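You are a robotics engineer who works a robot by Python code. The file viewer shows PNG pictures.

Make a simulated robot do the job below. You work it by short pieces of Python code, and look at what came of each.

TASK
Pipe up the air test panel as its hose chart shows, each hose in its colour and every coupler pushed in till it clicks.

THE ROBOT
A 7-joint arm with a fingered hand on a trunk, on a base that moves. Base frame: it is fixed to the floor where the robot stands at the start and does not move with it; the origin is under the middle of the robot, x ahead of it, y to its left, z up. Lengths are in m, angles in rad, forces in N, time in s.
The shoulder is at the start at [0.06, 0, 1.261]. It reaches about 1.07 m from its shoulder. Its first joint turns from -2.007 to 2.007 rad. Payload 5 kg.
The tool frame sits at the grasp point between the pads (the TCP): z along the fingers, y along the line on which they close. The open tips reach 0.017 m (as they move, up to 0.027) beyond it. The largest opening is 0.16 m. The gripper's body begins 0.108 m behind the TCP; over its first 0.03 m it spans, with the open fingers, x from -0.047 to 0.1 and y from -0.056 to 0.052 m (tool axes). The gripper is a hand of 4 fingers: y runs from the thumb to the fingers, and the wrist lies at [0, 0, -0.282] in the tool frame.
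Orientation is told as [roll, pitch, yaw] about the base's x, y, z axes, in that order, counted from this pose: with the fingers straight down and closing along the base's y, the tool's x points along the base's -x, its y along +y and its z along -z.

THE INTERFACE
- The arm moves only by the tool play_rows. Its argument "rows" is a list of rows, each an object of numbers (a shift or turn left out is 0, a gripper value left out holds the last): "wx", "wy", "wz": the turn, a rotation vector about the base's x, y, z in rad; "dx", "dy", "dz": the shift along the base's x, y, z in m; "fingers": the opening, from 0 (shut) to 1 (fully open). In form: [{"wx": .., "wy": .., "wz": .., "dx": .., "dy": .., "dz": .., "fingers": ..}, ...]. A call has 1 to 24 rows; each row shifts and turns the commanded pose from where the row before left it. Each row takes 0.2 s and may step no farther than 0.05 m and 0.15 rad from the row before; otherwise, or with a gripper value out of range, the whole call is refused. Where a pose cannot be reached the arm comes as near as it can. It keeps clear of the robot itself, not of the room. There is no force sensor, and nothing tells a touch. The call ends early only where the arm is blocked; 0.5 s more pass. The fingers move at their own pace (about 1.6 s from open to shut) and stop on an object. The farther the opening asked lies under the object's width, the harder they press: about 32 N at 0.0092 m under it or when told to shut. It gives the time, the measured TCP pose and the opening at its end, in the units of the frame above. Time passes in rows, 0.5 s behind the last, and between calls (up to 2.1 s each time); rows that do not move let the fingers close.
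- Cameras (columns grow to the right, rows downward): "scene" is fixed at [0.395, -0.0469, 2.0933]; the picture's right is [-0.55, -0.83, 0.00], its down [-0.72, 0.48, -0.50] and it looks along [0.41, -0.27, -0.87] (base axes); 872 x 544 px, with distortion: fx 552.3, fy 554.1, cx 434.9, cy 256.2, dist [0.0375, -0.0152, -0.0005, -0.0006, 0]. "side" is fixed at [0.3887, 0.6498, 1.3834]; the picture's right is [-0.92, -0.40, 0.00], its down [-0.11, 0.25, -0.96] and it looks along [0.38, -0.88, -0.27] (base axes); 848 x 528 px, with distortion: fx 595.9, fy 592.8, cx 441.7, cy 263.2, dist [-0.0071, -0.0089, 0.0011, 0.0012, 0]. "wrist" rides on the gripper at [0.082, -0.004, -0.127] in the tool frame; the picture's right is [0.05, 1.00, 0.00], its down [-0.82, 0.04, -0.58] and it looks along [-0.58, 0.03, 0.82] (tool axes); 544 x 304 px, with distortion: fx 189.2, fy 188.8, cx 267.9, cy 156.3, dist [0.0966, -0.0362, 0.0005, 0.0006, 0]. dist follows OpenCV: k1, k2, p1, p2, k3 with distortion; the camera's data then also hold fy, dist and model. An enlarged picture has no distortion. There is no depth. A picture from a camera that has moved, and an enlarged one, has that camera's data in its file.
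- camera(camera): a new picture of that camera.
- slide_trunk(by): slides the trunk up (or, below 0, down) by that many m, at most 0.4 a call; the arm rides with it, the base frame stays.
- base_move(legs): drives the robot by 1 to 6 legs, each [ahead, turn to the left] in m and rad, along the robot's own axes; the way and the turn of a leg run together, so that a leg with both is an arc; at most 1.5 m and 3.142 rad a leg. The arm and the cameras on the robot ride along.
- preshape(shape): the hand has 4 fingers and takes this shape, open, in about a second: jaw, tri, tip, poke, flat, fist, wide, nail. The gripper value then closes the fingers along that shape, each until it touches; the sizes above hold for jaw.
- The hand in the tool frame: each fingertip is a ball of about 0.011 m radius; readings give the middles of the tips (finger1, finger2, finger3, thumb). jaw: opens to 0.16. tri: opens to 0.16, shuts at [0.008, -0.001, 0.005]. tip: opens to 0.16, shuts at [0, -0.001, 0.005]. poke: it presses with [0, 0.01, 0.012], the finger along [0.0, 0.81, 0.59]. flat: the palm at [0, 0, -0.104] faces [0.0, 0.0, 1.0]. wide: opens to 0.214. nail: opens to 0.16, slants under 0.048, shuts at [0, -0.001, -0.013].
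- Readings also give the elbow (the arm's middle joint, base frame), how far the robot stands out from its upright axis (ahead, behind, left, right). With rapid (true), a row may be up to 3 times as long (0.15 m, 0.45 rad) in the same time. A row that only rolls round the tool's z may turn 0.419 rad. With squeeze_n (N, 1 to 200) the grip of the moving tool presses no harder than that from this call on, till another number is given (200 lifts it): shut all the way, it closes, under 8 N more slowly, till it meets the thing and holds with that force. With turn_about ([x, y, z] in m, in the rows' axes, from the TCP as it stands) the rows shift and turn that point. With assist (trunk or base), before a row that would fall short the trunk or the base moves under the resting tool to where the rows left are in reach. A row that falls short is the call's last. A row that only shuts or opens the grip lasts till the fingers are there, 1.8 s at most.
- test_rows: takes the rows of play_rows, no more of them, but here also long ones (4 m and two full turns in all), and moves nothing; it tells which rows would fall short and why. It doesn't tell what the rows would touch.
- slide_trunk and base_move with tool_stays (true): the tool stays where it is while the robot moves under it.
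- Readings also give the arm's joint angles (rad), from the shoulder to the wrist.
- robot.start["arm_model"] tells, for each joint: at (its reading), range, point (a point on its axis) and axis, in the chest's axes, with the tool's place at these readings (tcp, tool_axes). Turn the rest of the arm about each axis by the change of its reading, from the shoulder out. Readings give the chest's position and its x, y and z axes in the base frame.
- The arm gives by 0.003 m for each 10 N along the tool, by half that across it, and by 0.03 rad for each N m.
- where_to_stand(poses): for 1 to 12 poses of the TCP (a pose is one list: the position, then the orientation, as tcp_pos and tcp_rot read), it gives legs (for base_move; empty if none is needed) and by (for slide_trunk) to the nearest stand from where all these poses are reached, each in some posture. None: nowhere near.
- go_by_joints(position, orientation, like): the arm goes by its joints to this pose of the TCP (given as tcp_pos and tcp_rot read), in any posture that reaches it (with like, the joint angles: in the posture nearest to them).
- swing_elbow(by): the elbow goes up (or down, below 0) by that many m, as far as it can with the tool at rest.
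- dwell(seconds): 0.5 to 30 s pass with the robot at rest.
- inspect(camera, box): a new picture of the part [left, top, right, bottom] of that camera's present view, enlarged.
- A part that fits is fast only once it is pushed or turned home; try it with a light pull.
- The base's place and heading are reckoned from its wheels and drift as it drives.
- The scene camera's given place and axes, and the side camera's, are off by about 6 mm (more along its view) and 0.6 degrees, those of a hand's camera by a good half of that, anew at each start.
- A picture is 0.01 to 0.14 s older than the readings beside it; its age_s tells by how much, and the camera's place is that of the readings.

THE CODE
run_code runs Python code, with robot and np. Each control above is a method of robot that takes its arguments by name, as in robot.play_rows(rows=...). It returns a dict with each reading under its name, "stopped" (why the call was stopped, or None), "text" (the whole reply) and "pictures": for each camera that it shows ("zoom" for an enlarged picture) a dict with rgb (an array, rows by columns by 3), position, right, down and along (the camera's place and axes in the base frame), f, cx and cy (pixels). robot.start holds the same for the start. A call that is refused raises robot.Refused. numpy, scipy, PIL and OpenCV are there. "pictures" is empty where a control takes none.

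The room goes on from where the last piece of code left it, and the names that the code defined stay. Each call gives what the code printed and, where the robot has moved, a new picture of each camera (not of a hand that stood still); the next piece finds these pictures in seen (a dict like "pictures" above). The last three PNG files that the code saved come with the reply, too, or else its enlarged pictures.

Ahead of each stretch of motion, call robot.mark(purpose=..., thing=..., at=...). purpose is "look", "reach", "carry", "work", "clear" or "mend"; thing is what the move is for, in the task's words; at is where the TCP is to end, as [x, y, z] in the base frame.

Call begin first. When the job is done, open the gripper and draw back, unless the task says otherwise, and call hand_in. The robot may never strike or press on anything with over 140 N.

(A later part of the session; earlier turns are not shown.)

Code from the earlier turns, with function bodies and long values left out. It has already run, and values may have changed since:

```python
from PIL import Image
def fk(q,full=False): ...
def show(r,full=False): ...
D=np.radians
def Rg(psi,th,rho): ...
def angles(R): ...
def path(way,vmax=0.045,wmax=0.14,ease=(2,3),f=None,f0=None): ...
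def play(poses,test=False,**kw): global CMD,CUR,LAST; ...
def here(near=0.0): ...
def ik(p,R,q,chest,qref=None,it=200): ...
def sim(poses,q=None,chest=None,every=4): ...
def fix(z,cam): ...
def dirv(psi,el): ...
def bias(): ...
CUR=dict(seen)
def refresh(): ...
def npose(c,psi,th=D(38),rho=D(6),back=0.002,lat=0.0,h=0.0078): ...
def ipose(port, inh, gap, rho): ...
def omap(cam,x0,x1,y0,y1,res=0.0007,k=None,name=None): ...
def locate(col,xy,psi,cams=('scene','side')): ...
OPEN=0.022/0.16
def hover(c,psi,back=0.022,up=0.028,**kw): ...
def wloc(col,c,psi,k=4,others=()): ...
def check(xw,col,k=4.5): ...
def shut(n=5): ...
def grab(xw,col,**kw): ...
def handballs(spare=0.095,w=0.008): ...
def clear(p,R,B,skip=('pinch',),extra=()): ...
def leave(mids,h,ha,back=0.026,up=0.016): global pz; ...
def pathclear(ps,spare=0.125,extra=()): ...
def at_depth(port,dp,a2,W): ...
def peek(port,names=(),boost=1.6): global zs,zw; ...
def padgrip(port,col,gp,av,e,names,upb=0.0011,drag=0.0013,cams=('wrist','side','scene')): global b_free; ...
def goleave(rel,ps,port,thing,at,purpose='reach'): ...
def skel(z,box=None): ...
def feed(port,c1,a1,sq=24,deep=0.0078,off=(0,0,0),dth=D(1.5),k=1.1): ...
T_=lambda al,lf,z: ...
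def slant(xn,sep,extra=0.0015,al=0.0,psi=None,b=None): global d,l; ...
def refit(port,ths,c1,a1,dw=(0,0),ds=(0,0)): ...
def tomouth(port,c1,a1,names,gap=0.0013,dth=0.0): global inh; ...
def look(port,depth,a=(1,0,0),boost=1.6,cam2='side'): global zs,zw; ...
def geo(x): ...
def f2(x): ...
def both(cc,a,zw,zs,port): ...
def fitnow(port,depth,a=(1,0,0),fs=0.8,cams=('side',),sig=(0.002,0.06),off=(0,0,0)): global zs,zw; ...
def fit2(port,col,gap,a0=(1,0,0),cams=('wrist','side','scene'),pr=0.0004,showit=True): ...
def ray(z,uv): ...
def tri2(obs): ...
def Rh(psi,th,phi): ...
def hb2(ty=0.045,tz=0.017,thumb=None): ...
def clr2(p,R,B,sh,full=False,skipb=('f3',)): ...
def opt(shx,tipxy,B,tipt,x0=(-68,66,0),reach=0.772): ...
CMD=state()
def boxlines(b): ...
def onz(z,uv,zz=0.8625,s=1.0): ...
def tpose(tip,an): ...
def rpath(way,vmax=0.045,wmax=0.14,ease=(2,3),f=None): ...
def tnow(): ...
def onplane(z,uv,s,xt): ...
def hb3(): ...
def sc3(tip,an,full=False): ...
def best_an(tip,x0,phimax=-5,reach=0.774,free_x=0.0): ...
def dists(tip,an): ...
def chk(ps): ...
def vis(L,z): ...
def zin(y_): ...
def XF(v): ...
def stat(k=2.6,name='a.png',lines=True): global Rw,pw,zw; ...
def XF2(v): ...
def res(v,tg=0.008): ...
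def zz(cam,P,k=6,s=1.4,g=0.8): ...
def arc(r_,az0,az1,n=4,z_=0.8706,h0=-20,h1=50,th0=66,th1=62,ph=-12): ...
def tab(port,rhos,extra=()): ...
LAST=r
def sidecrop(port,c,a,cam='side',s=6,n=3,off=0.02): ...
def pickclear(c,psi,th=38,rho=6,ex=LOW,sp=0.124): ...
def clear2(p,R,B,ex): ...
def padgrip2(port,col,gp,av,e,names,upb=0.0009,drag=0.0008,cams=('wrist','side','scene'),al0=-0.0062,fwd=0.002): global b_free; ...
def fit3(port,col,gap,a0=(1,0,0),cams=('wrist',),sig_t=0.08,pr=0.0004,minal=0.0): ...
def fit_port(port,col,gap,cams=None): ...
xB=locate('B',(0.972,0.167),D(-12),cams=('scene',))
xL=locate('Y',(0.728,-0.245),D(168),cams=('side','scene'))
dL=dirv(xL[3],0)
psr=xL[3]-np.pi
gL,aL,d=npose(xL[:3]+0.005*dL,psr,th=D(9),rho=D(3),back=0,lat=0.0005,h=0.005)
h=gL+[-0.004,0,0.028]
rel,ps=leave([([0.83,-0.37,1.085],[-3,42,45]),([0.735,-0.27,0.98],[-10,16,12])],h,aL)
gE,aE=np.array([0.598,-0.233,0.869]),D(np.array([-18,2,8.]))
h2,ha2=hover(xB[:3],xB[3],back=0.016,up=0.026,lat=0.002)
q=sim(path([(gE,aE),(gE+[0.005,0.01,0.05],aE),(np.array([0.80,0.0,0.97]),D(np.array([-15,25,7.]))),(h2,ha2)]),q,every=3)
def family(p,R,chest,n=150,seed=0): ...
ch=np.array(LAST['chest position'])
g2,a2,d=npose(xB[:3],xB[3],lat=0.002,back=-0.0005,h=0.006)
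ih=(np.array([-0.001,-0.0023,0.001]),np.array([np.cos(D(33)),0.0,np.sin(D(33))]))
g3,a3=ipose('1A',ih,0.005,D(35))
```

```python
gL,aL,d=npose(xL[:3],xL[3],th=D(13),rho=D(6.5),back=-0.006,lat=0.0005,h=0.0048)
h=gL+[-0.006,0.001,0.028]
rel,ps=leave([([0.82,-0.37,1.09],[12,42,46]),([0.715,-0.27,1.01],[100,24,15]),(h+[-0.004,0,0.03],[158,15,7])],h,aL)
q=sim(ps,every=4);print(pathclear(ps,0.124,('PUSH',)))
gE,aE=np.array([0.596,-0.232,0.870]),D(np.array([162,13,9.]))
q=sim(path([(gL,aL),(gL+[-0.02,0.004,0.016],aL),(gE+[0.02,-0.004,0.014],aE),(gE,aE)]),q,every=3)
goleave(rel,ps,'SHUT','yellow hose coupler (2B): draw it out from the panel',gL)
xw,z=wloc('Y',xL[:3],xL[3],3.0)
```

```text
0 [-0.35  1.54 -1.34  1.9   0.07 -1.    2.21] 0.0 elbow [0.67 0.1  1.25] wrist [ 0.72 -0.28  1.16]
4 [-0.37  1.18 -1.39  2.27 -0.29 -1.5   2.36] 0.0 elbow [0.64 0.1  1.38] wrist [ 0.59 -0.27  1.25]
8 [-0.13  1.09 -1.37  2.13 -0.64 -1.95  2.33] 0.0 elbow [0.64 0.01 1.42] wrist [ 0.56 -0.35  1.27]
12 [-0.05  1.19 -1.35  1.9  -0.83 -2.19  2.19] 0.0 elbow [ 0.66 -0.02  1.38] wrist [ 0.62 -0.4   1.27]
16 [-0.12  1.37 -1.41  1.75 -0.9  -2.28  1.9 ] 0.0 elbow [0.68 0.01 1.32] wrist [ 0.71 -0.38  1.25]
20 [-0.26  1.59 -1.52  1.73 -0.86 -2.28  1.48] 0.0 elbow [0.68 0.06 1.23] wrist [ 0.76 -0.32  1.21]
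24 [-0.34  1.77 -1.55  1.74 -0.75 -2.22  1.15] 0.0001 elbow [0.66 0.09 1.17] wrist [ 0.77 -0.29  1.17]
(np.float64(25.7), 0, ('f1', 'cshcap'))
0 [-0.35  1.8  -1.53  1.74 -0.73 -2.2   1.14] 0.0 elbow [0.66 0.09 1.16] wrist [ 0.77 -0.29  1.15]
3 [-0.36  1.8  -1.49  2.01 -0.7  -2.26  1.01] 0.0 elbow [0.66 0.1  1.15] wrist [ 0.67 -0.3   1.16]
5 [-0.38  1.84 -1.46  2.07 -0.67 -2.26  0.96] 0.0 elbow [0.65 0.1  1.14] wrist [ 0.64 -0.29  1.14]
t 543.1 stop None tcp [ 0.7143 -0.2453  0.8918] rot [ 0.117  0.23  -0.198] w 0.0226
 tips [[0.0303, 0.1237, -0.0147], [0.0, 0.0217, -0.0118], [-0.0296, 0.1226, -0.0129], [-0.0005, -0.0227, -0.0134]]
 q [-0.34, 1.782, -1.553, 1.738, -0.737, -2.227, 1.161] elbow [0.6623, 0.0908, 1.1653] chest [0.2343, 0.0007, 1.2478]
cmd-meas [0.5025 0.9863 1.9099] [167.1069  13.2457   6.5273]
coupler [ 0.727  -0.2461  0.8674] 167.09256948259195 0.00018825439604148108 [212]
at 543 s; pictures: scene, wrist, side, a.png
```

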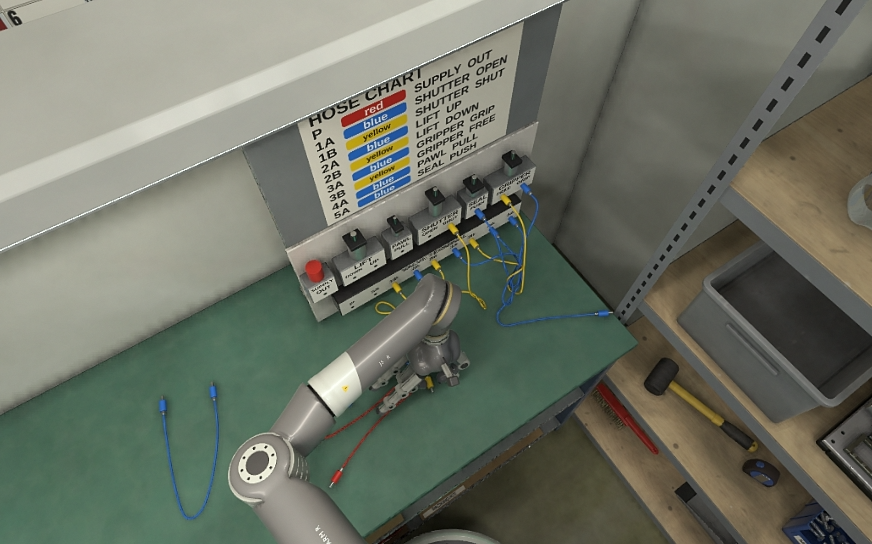

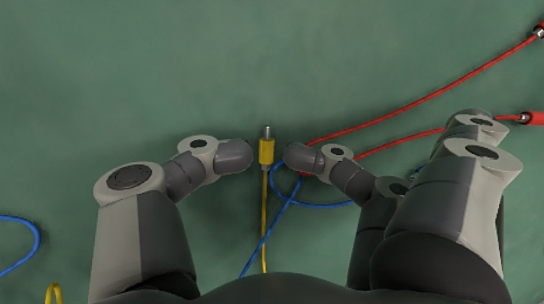

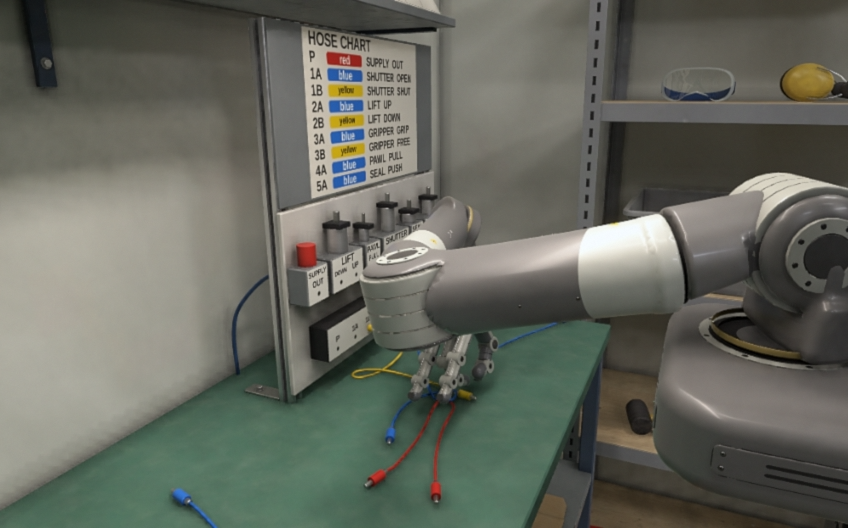

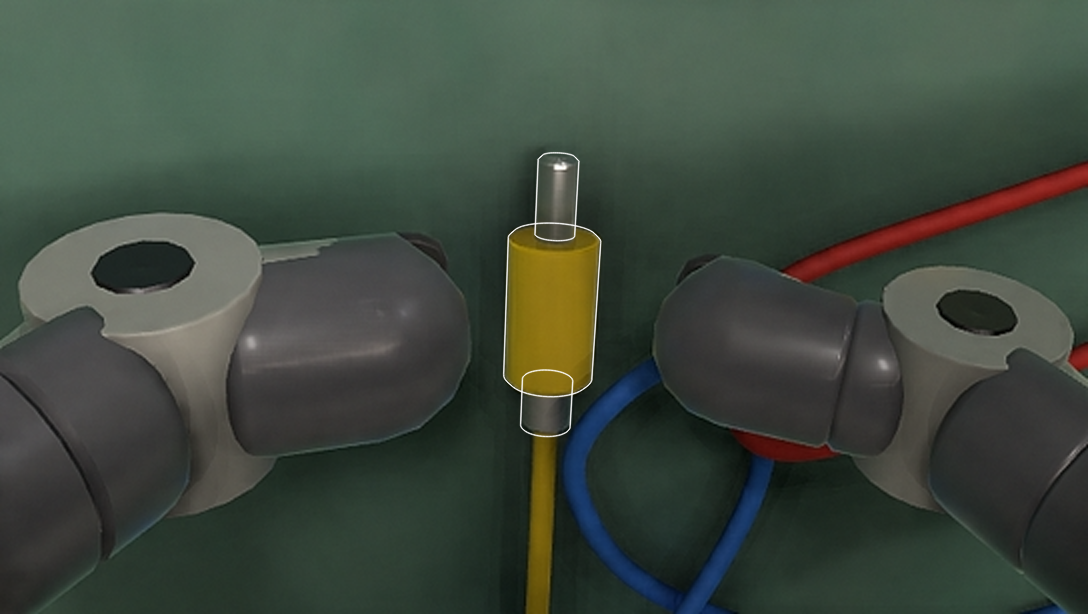

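```python
b=bias();gL,aL,d=npose(xw[:3],xw[3],th=D(13),rho=D(6.5),back=-0.005,lat=0.001,h=0.0048);gL=gL+b
ps=path([here(2.9),(gL+0.002*d+[0,0,0.009],aL),(gL,aL)],vmax=0.012,ease=(1,3))
r=play(ps);show(r);xw,inh=check(xw,'Y',3.0)
```

```text
t 544.4 stop None tcp [ 0.724  -0.2431  0.8669] rot [ 0.117  0.23  -0.198] w 0.0226
 tips [[0.0303, 0.1237, -0.0147], [0.0, 0.0217, -0.0118], [-0.0296, 0.1226, -0.0129], [-0.0005, -0.0227, -0.0134]]
 q [-0.337, 1.806, -1.524, 1.695, -0.731, -2.18, 1.168] elbow [0.6587, 0.0889, 1.1545] chest [0.2344, 0.0008, 1.2478]
coupler [ 0.7279 -0.2463  0.8674] 168.01931914104233 0.00021687424659993368 [249]
in hand mm [-4.1597 -1.2398 -1.1016] [ 0.9739 -0.0149  0.2264] tcp z 0.8674180222116603 cmd-meas [-1.3863  0.1308  0.2918] [167.1582  13.1839   6.5312]
at 544 s; pictures: scene, wrist, side, a.png
```

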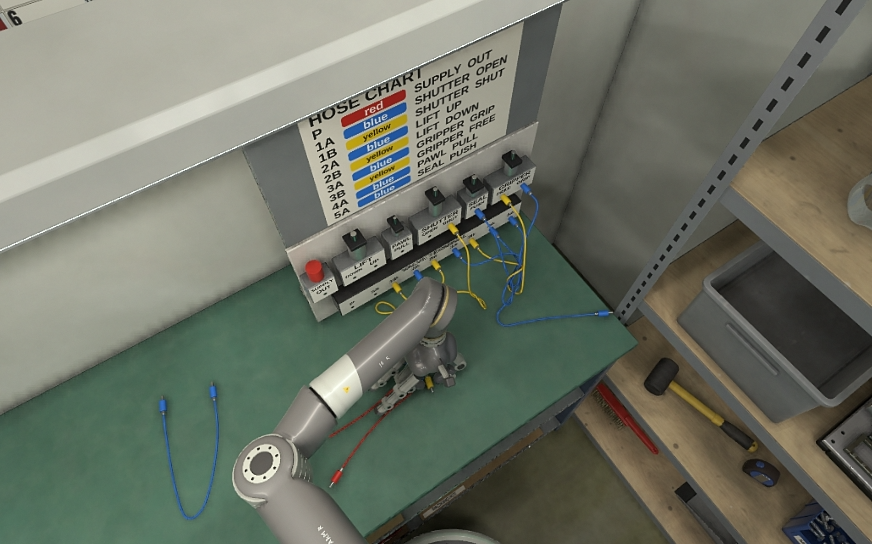

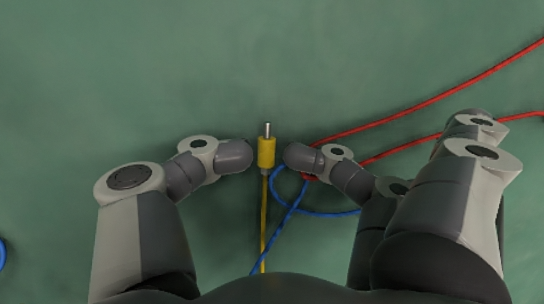

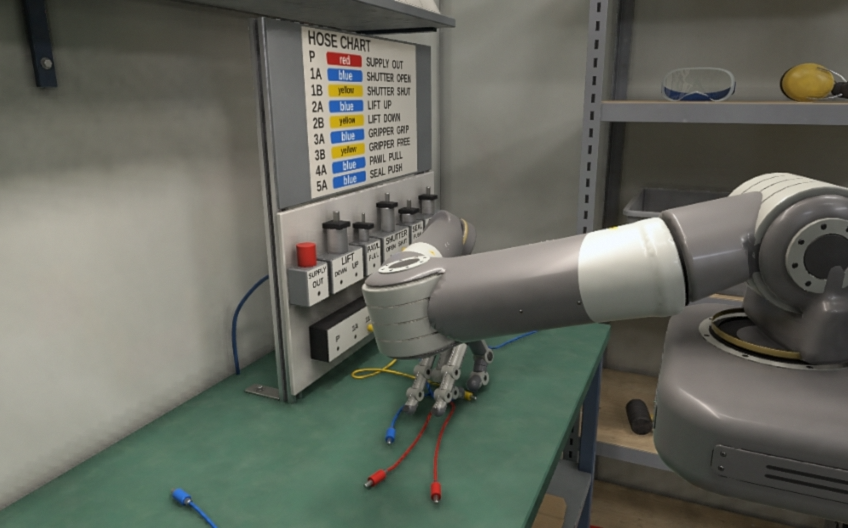

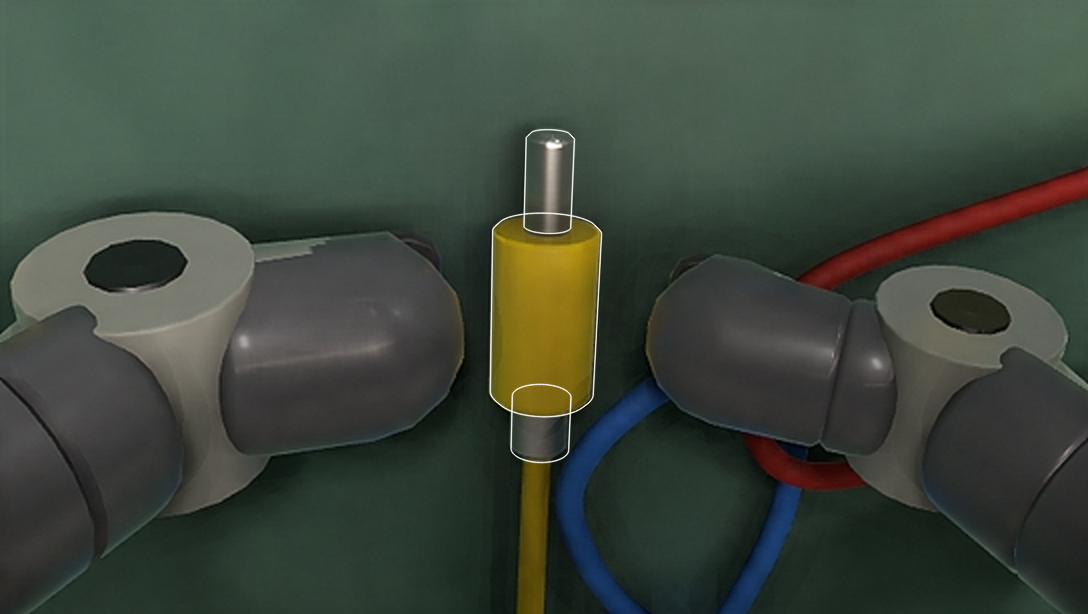

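```python
play([(CMD[0]+[0,0,-0.002],CMD[1],None)]);r=shut(6)
assert r['width']>0.003
p0,a0=here(2.9);gE=np.array([0.598,-0.232,0.871]);aE=D(np.array([162,13,9.]))
robot.mark(purpose='carry',thing='yellow hose coupler (2B): out to free bench for its pick',at=gE.tolist())
ps=path([(p0,a0),(p0+[-0.014,0.002,0.014],a0),(gE+[0.025,-0.004,0.013],aE),(gE,aE)],vmax=0.028,ease=(2,3))
r=play(ps);show(r)
r=play([(gE,CMD[1],OPEN)]);refresh()
Image.fromarray(zz('wrist',gE,3)).save('a.png')
```

```text
width 0.0051 t 546.6
t 548.7 stop None tcp [ 0.5974 -0.2333  0.8697] rot [ 0.165  0.226 -0.281] w 0.0
 tips [[0.0306, 0.1056, -0.0005], [0.0008, 0.0066, -0.0117], [-0.0295, 0.1104, -0.0024], [-0.0002, -0.0116, -0.0141]]
 q [-0.375, 1.843, -1.463, 2.056, -0.661, -2.264, 0.972] elbow [0.6526, 0.1044, 1.1396] chest [0.2343, 0.0001, 1.2473]
at 550 s; pictures: scene, wrist, side, a.png
```

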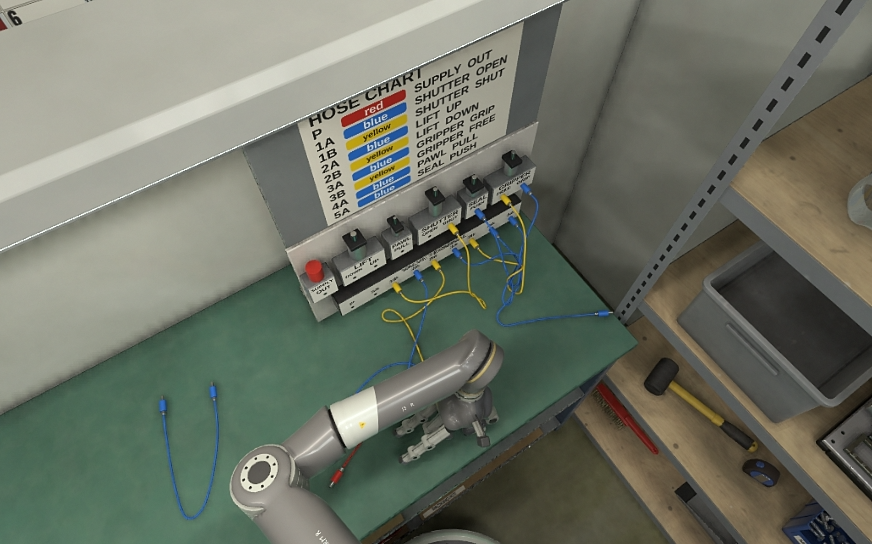

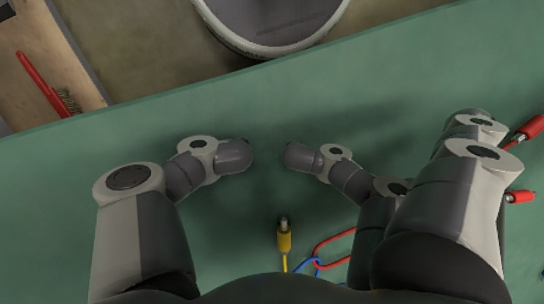

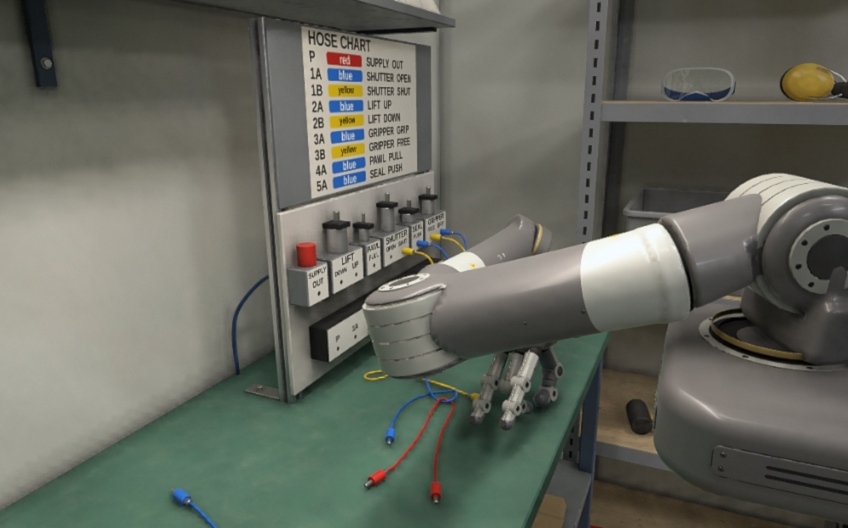

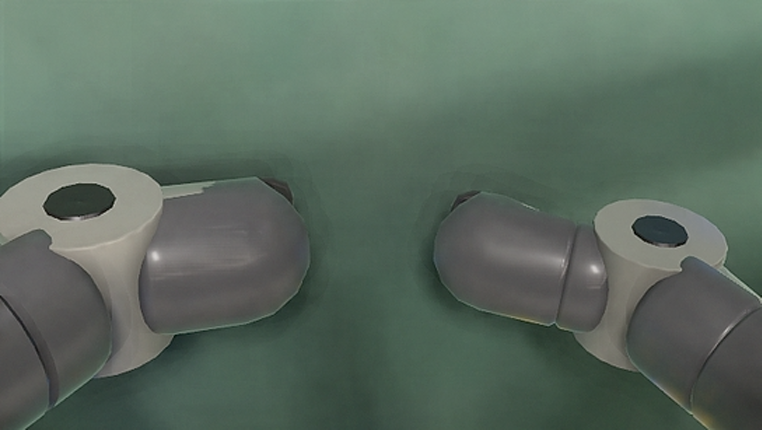

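```python
c=onz(fix(CUR['wrist'],'wrist'),(284,240),0.8674);print(c)
xw,z=wloc('Y',c,D(165),3.0)
Image.fromarray(omap('wrist',0.56,0.82,-0.36,-0.08,0.0004)).save('b.png')
Image.fromarray(omap('scene',0.70,0.98,-0.50,-0.12,0.0005)).save('c.png')
```

```text
[ 0.7036 -0.2443  0.8674]
coupler [ 0.6987 -0.2433  0.8674] 168.4817228217176 0.00030522336119239324 [174]
at 550 s; pictures: a.png, b.png, c.png
```

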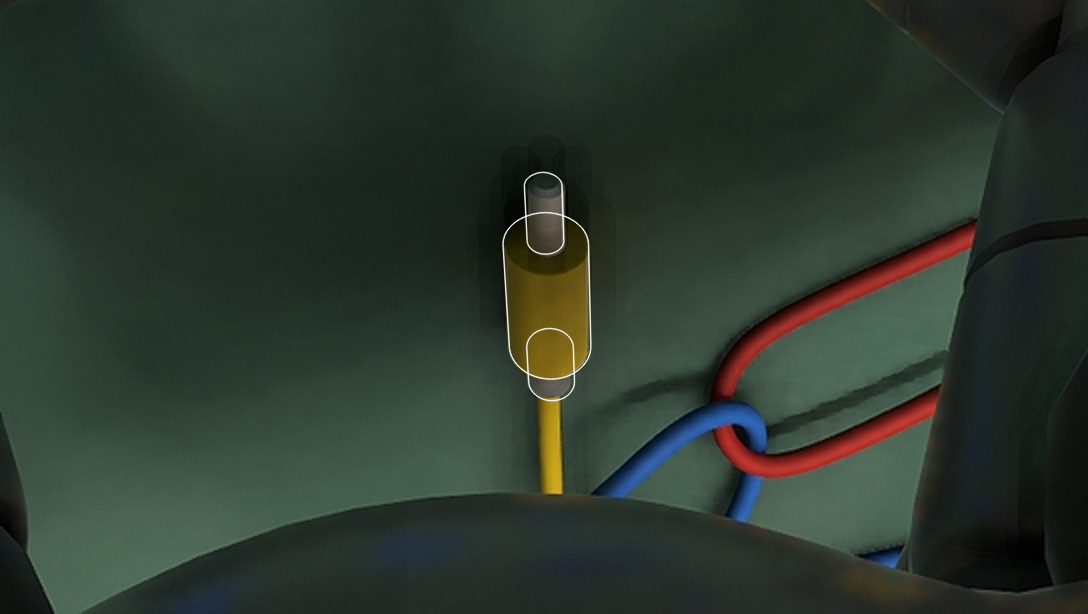

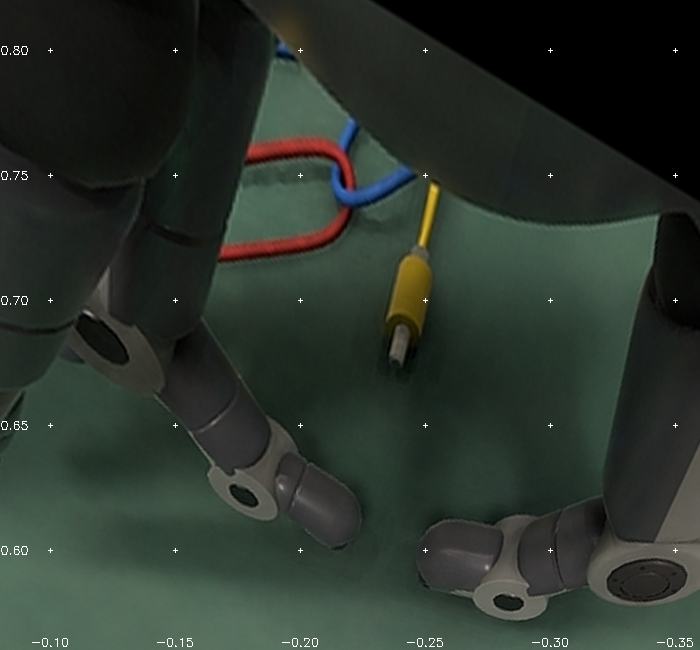

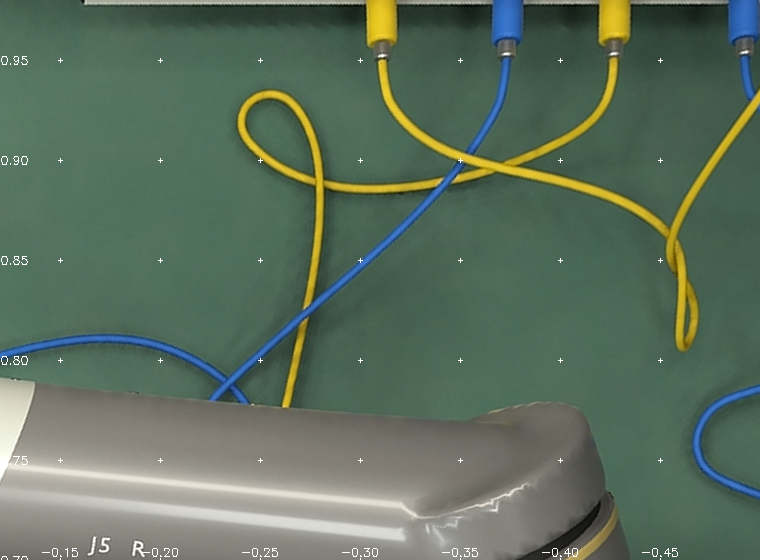

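```python
h,ha=hover(xw[:3],xw[3],back=0.008,up=0.022,lat=0.0015,th=D(30))
robot.mark(purpose='mend',thing='yellow hose coupler (2B): grip it again',at=xw[:3].tolist())
p0,a0=here(2.9)
ps=path([(p0,a0),(p0+[0.025,-0.003,0.024],a0+D(np.array([1,3,-0.5]))),(h,ha)],vmax=0.035,f=OPEN);sim(ps)
r=play(ps);show(r);refresh();xw,z=wloc('Y',xw[:3],xw[3],3.5);print(bias()*1000)
```

```text
0 [-0.38  1.83 -1.48  2.04 -0.68 -2.28  0.99] 0.0 elbow [0.66 0.1  1.15] wrist [ 0.65 -0.29  1.15]
4 [-0.27  1.77 -1.52  1.52 -0.9  -2.33  1.31] 0.0 elbow [0.67 0.06 1.17] wrist [ 0.83 -0.3   1.14]
5 [-0.25  1.77 -1.52  1.46 -0.92 -2.34  1.35] 0.0 elbow [0.67 0.06 1.17] wrist [ 0.84 -0.3   1.13]
t 551.5 stop None tcp [ 0.7085 -0.2462  0.8898] rot [ 0.121  0.524 -0.145] w 0.0215
 tips [[0.0301, 0.124, -0.0157], [-0.0004, 0.0219, -0.0116], [-0.0295, 0.1215, -0.0125], [0.0007, -0.0238, -0.0138]]
 q [-0.241, 1.761, -1.511, 1.45, -0.923, -2.344, 1.358] elbow [0.6715, 0.0535, 1.1706] chest [0.2341, -0.0003, 1.2467]
coupler [ 0.701  -0.2446  0.8674] 166.8857352757529 0.00012357449883625975 [284]
[-0.6112  1.3137  1.0855]
at 551 s; pictures: scene, wrist, side, a.png
```

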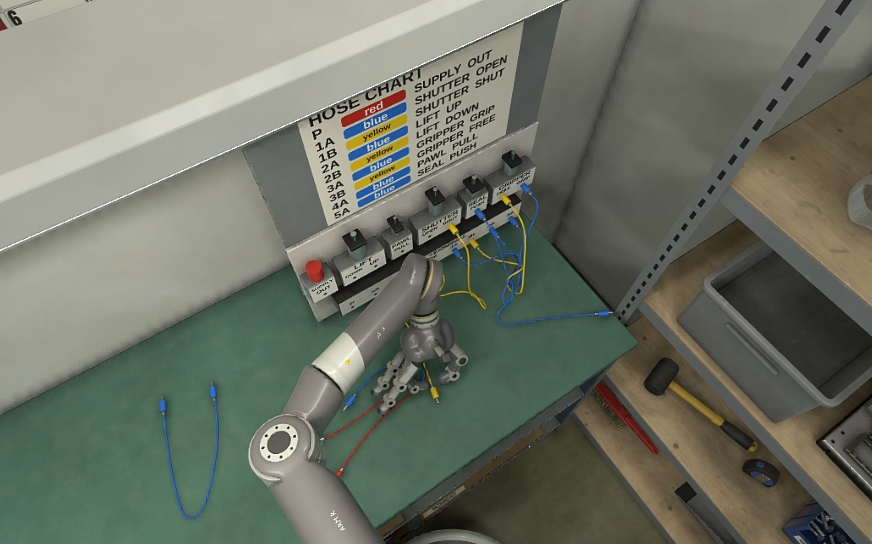

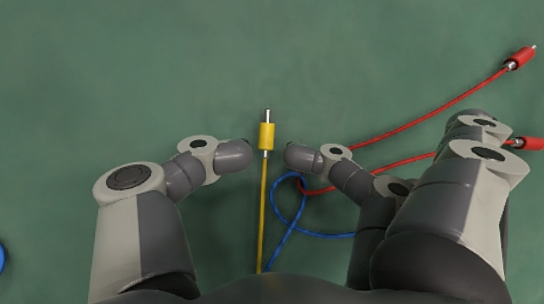

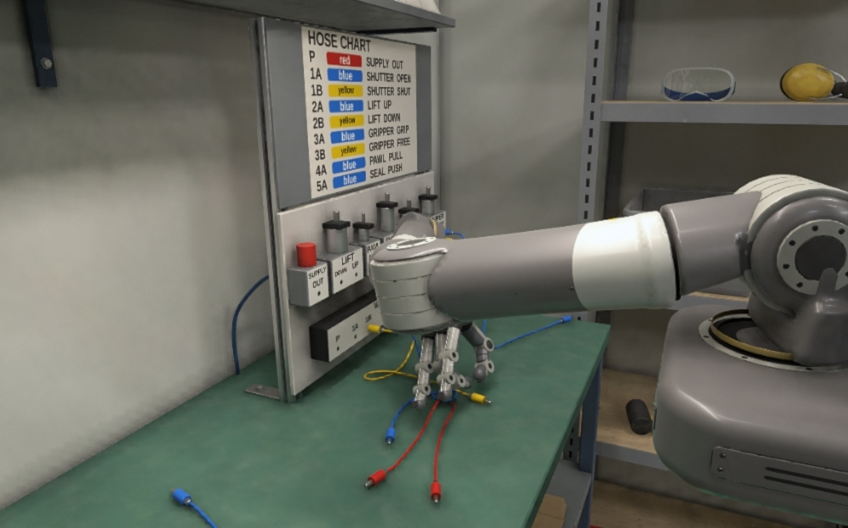

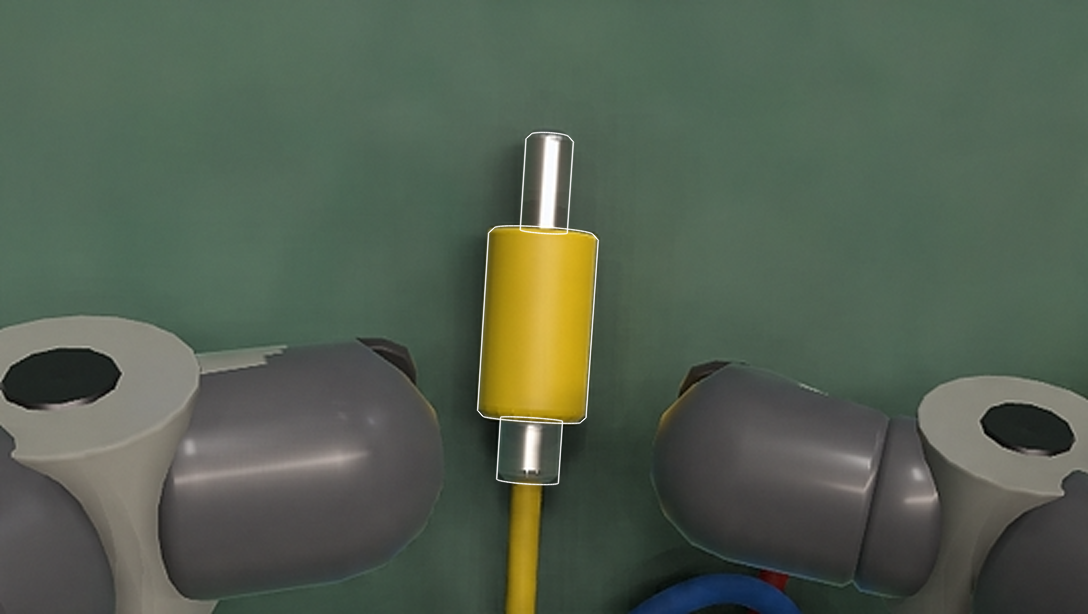

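```python
xw,inh,perp,ax=grab(xw,'Y',lat=0.0012,back0=0.004,back=0.0003,h=0.0046,th=D(33))
if -0.0028<perp<-0.0003 and abs(ax)<0.002 and abs(inh[0][1])<0.0032:
    r=shut(6)
    p0,a0=here(2.9);gE=np.array([0.598,-0.230,0.880]);aE=D(np.array([162,35,9.]))
    robot.mark(purpose='carry',thing='yellow hose coupler (2B): out to free bench for its pick',at=(gE-[0,0,0.008]).tolist())
    r=play(path([(p0,a0),(p0+[0,0,0.02],a0)],vmax=0.008,ease=(1,0)));show(r)
    if r['width']>0.002:
        r=play(path([here(2.9),(gE+[0.02,-0.003,0.007],aE),(gE,aE)],vmax=0.022,ease=(1,2)));show(r)
    refresh();Image.fromarray(zz('wrist',CMD[0],3)).save('b.png')
```

```text
q end [-0.2299  1.7913 -1.4771  1.4129 -0.9309 -2.3382  1.3957] 1.2360191217473532e-05
t 552.8 stop None tcp [ 0.7004 -0.2425  0.8656] rot [ 0.123  0.567 -0.159] w 0.0215
 tips [[0.0301, 0.124, -0.0157], [-0.0004, 0.0219, -0.0116], [-0.0295, 0.1215, -0.0125], [0.0007, -0.0238, -0.0138]]
 q [-0.229, 1.789, -1.473, 1.415, -0.941, -2.325, 1.386] elbow [0.6674, 0.0479, 1.1566] chest [0.234, -0.0001, 1.2467]
coupler [ 0.6998 -0.2436  0.8674] 167.16394305345872 5.533152531717831e-05 [329]
in hand mm [ 0.7981 -0.0189 -1.4984] [ 0.8417 -0.0031  0.5399] tcp z 0.8657189719835097 cmd-meas [ 0.9522 -0.1409  0.9665] [166.9826  32.6985   5.94  ]
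below TCP mm -1.6921041512167263 ahead mm -0.13719189996854966
width 0.0052 t 554.1
t 555.7 stop None tcp [ 0.7006 -0.2438  0.8878] rot [ 0.128  0.576 -0.166] w 0.0038
 tips [[0.0302, 0.1083, -0.0021], [0.0001, 0.0111, -0.0106], [-0.0305, 0.1151, -0.0071], [0.0, -0.017, -0.0133]]
 q [-0.227, 1.765, -1.487, 1.426, -0.939, -2.367, 1.405] elbow [0.6712, 0.0485, 1.1705] chest [0.233, 0.0004, 1.2491]
t 557.5 stop None tcp [ 0.5973 -0.2304  0.8785] rot [ 0.194  0.601 -0.206] w 0.0039
 tips [[0.03, 0.1085, -0.0036], [0.0001, 0.0111, -0.0106], [-0.0305, 0.1154, -0.0071], [0.0, -0.017, -0.0133]]
 q [-0.291, 1.841, -1.461, 1.735, -0.89, -2.403, 1.218] elbow [0.661, 0.0701, 1.1399] chest [0.2329, 0.0007, 1.249]
at 557 s; pictures: scene, wrist, side, a.png, b.png
```

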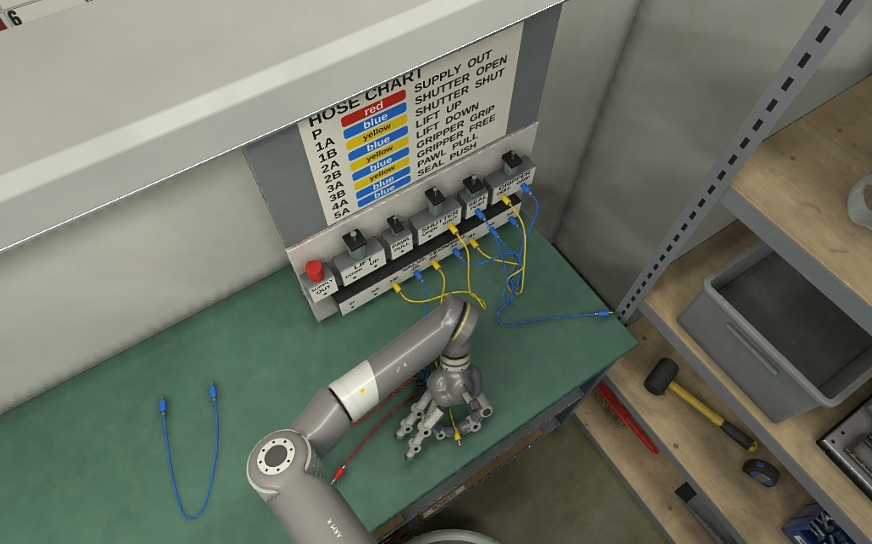

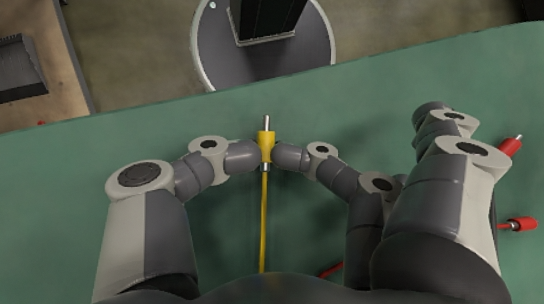

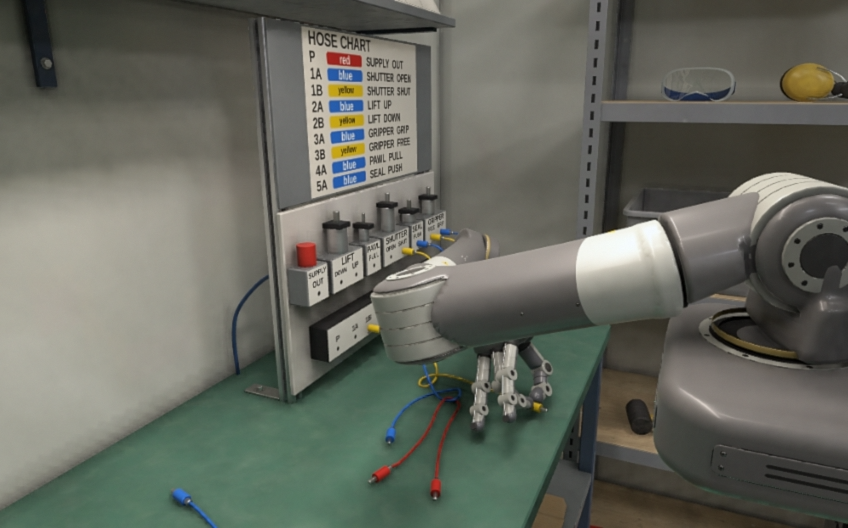

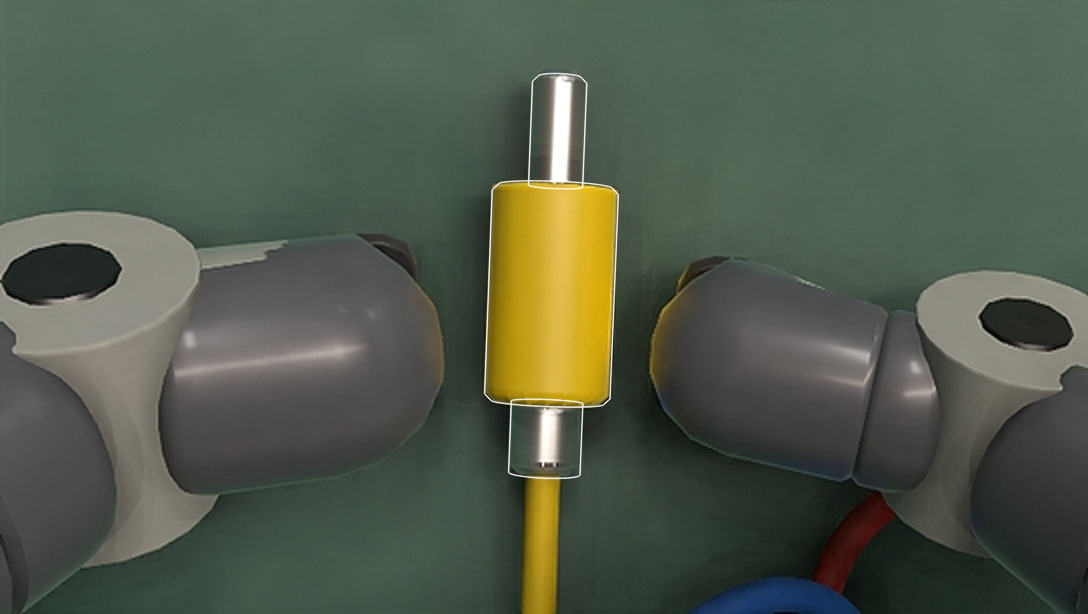

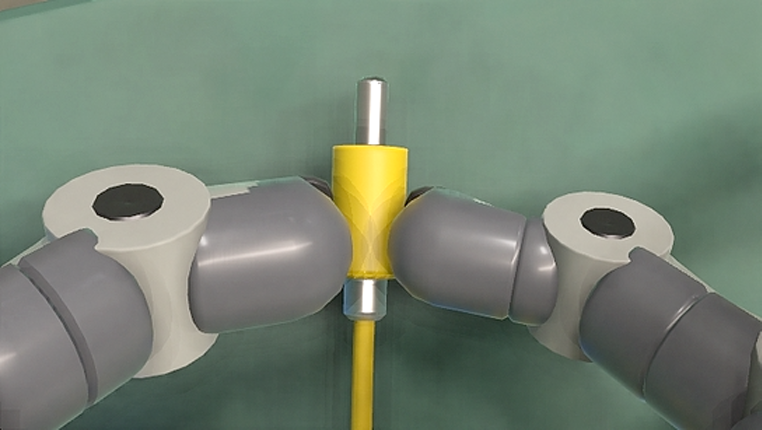

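```python
p0,a0=here(2.9);R0=CMD[1]
r=play([(p0+[0,0,-0.005],R0,None),(p0+[0,0,-0.0085],R0,None),(p0+[0,0,-0.0085],R0,OPEN)])
robot.mark(purpose='clear',thing='yellow hose coupler (2B)',at=[0.62,-0.19,0.98])
p0,a0=here(2.9)
ps=path([(p0,a0),(p0+[0.004,0,0.03],a0),(np.array([0.625,-0.17,0.99]),D(np.array([140,35,9.])))],ease=(2,2),f=OPEN)
r=play(ps);show(r);refresh()
ch=np.array(LAST['chest position']);q0=np.array(LAST['joint angles'])
h2,ha2=hover(xB[:3],xB[3],back=0.045,up=0.085,lat=0.002)
for like in([-1.1,1.3,-1.0,1.75,1.3,0.4,1.25],[-1.0,1.15,-0.85,1.75,0.9,0.25,1.6]):
    q1,e=ik(h2,Rg(*ha2),like,ch);print(q1,e)
    for t in np.linspace(0,1,9):
        P,Q,pp,ax=fk(q0+t*(q1-q0),True);P=P+ch
        print(round(t,2),np.round(P,3),np.round(np.degrees(angles(Q))),'clear',round(clear(P,Q,handballs(0.125,0.022))[0],3),np.round(pp[3]+ch,2))
Image.fromarray(omap('side',0.52,0.98,-0.5,0.1,0.0006)).save('a.png')
```

```text
t 560.9 stop None tcp [ 0.6249 -0.1701  0.9888] rot [ 0.188  0.6   -0.59 ] w 0.0225
 tips [[0.0293, 0.1245, -0.0152], [0.0007, 0.0222, -0.0118], [-0.0308, 0.1234, -0.0123], [0.0, -0.0239, -0.0146]]
 q [-0.319, 1.468, -1.433, 1.868, -1.031, -2.478, 1.616] elbow [0.6721, 0.0845, 1.278] chest [0.2338, 0.0008, 1.2455]
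[-0.2194  2.7053 -2.5656  2.5656  2.6534 -0.9551 -1.4534] 1.0551909657912024
0.0 [ 0.603 -0.523  1.206] [162.  35.   9.] clear 0.262 [ 0.51 -0.14  1.54]
0.12 [ 0.652 -0.497  1.155] [168.  18.  25.] clear 0.232 [ 0.54 -0.17  1.5 ]
0.25 [ 0.694 -0.53   1.158] [178.  -9.  24.] clear 0.221 [ 0.56 -0.19  1.45]
0.38 [ 0.699 -0.596  1.207] [-179.  -31.    5.] clear 0.238 [ 0.58 -0.2   1.41]
0.5 [ 0.662 -0.645  1.296] [173. -48. -25.] clear 0.282 [ 0.6  -0.22  1.36]
0.62 [ 0.606 -0.629  1.403] [146. -77. -57.] clear 0.323 [ 0.6  -0.23  1.3 ]
0.75 [ 0.555 -0.532  1.489] [  65. -161.  -60.] clear 0.354 [ 0.6  -0.23  1.25]
0.88 [ 0.514 -0.38   1.511] [ 38. 165. -25.] clear 0.378 [ 0.6  -0.23  1.19]
1.0 [ 0.46  -0.23   1.453] [ 44. 152.  14.] clear 0.413 [ 0.59 -0.23  1.14]
[-0.2137  2.7053 -2.5656  2.5656  2.6619 -0.9568 -1.4636] 1.057345606100302
0.0 [ 0.603 -0.523  1.206] [162.  35.   9.] clear 0.262 [ 0.51 -0.14  1.54]
0.12 [ 0.652 -0.498  1.155] [168.  18.  25.] clear 0.233 [ 0.54 -0.17  1.5 ]
0.25 [ 0.694 -0.531  1.158] [178.  -9.  24.] clear 0.221 [ 0.56 -0.19  1.45]
0.38 [ 0.698 -0.598  1.208] [-179.  -31.    5.] clear 0.239 [ 0.58 -0.2   1.41]
0.5 [ 0.66  -0.647  1.297] [172. -48. -25.] clear 0.284 [ 0.6  -0.22  1.36]
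0.62 [ 0.603 -0.63   1.404] [145. -78. -57.] clear 0.325 [ 0.6  -0.23  1.3 ]
0.75 [ 0.552 -0.533  1.49 ] [  64. -162.  -59.] clear 0.356 [ 0.6  -0.23  1.25]
0.88 [ 0.511 -0.38   1.511] [ 38. 165. -24.] clear 0.381 [ 0.6  -0.24  1.19]
1.0 [ 0.458 -0.23   1.453] [ 43. 152.  15.] clear 0.416 [ 0.59 -0.23  1.14]
at 561 s; pictures: scene, wrist, side, a.png
```

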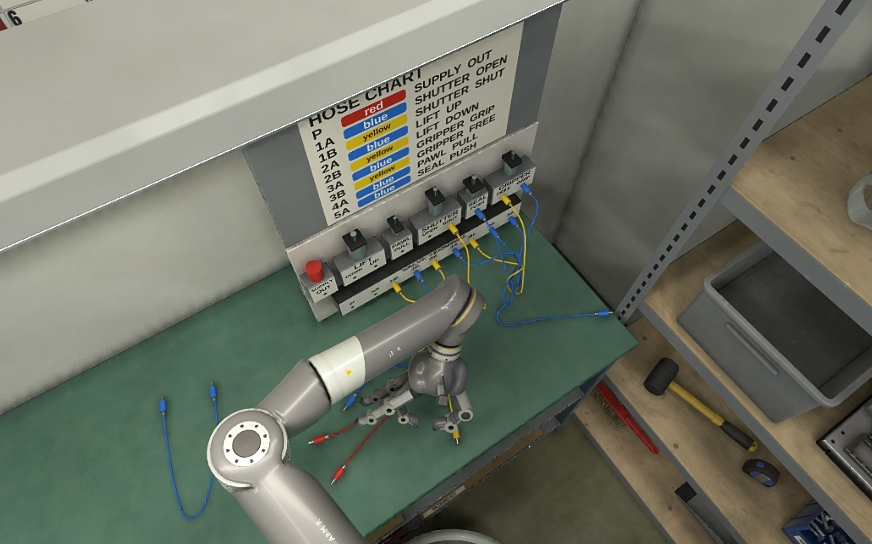

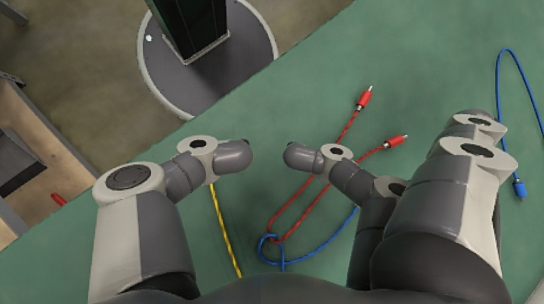

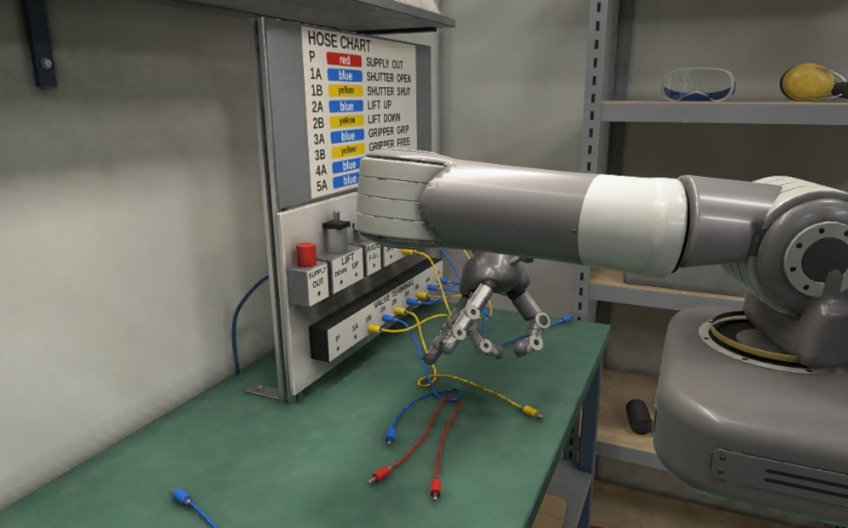

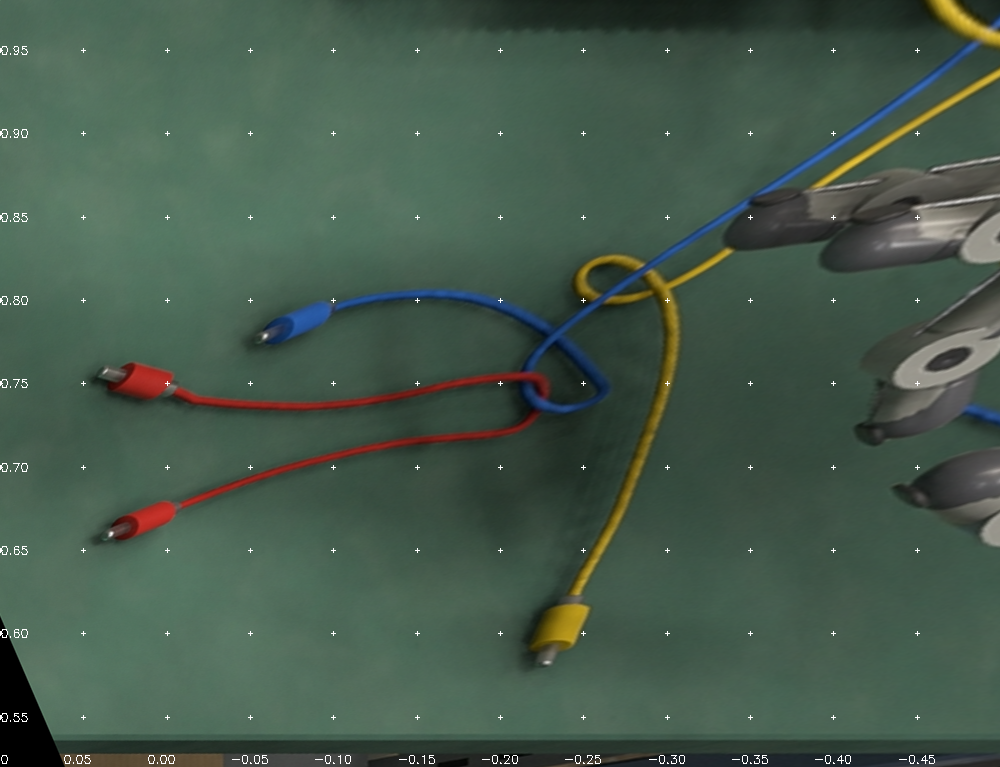

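```python
am=robot.start['arm_model'];q0=np.array(am['at']);R0=np.array(am['tool_axes']).T
qn=np.array(LAST['joint angles']);P,Q=fk(qn);print(P+ch,LAST['tcp_pos'],np.degrees(angles(Q)))
for like in([-1.1,1.3,-1.0,1.75,1.3,0.4,1.25],[-1.0,1.15,-0.85,1.75,0.9,0.25,1.6]):
    q1,e=ik(h2,Rg(*ha2),like,ch);print(q1,e)
    for t in np.linspace(0,1,9):
        P,Q,pp,_=fk(qn+t*(q1-qn),True);P=P+ch
        print(round(t,2),np.round(P,3),np.round(np.degrees(angles(Q))),'clear',round(clear(P,Q,handballs(0.125,0.022))[0],3),np.round(pp[3]+ch,2))
```

```text
[ 0.6244 -0.1711  0.9906] [0.6249, -0.1701, 0.9888] [139.9067  34.823    8.9399]
[-1.2689  1.1884 -1.0743  1.8485  1.2293  0.3999  1.2418] 8.393009420951489e-07
0.0 [ 0.624 -0.171  0.991] [140.  35.   9.] clear 0.134 [0.67 0.08 1.28]
0.12 [ 0.792 -0.141  0.951] [139.   9.  21.] clear 0.062 [0.66 0.13 1.29]
0.25 [ 0.945 -0.104  0.984] [138. -13.  36.] clear -0.016 [0.64 0.17 1.3 ]
0.38 [ 1.049 -0.076  1.056] [134. -30.  55.] clear -0.033 [0.61 0.21 1.31]
0.5 [ 1.092 -0.063  1.123] [117. -30.  74.] clear -0.002 [0.59 0.24 1.33]
0.62 [ 1.086 -0.057  1.145] [20. 51. 77.] clear -0.004 [0.55 0.28 1.34]
0.75 [ 1.05  -0.031  1.109] [-7. 63. 55.] clear -0.026 [0.52 0.3  1.35]
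0.88 [0.996 0.043 1.032] [-11.  53.  31.] clear 0.031 [0.48 0.32 1.36]
1.0 [0.926 0.178 0.954] [-14.  38.   6.] clear 0.089 [0.44 0.34 1.37]
[-1.1602  1.0412 -0.8952  1.8486  0.8655  0.2161  1.574 ] 7.402649971243894e-07
0.0 [ 0.624 -0.171  0.991] [140.  35.   9.] clear 0.134 [0.67 0.08 1.28]
0.12 [ 0.776 -0.136  0.95 ] [137.  13.  20.] clear 0.074 [0.66 0.12 1.3 ]
0.25 [ 0.918 -0.094  0.968] [131.  -3.  35.] clear -0.009 [0.64 0.16 1.32]
0.38 [ 1.022 -0.058  1.021] [120. -11.  52.] clear -0.02 [0.62 0.19 1.33]
0.5 [ 1.077 -0.036  1.074] [90.  4. 67.] clear 0.009 [0.59 0.23 1.35]
0.62 [ 1.087 -0.02   1.098] [32. 47. 66.] clear 0.017 [0.56 0.25 1.37]
0.75 [1.062 0.007 1.077] [ 4. 59. 48.] clear 0.002 [0.53 0.27 1.39]
0.88 [1.007 0.069 1.02 ] [-6. 53. 27.] clear 0.048 [0.5  0.29 1.4 ]
1.0 [0.926 0.178 0.954] [-14.  38.   6.] clear 0.089 [0.46 0.31 1.42]
at 561 s; pictures: none, as the robot has not moved
```

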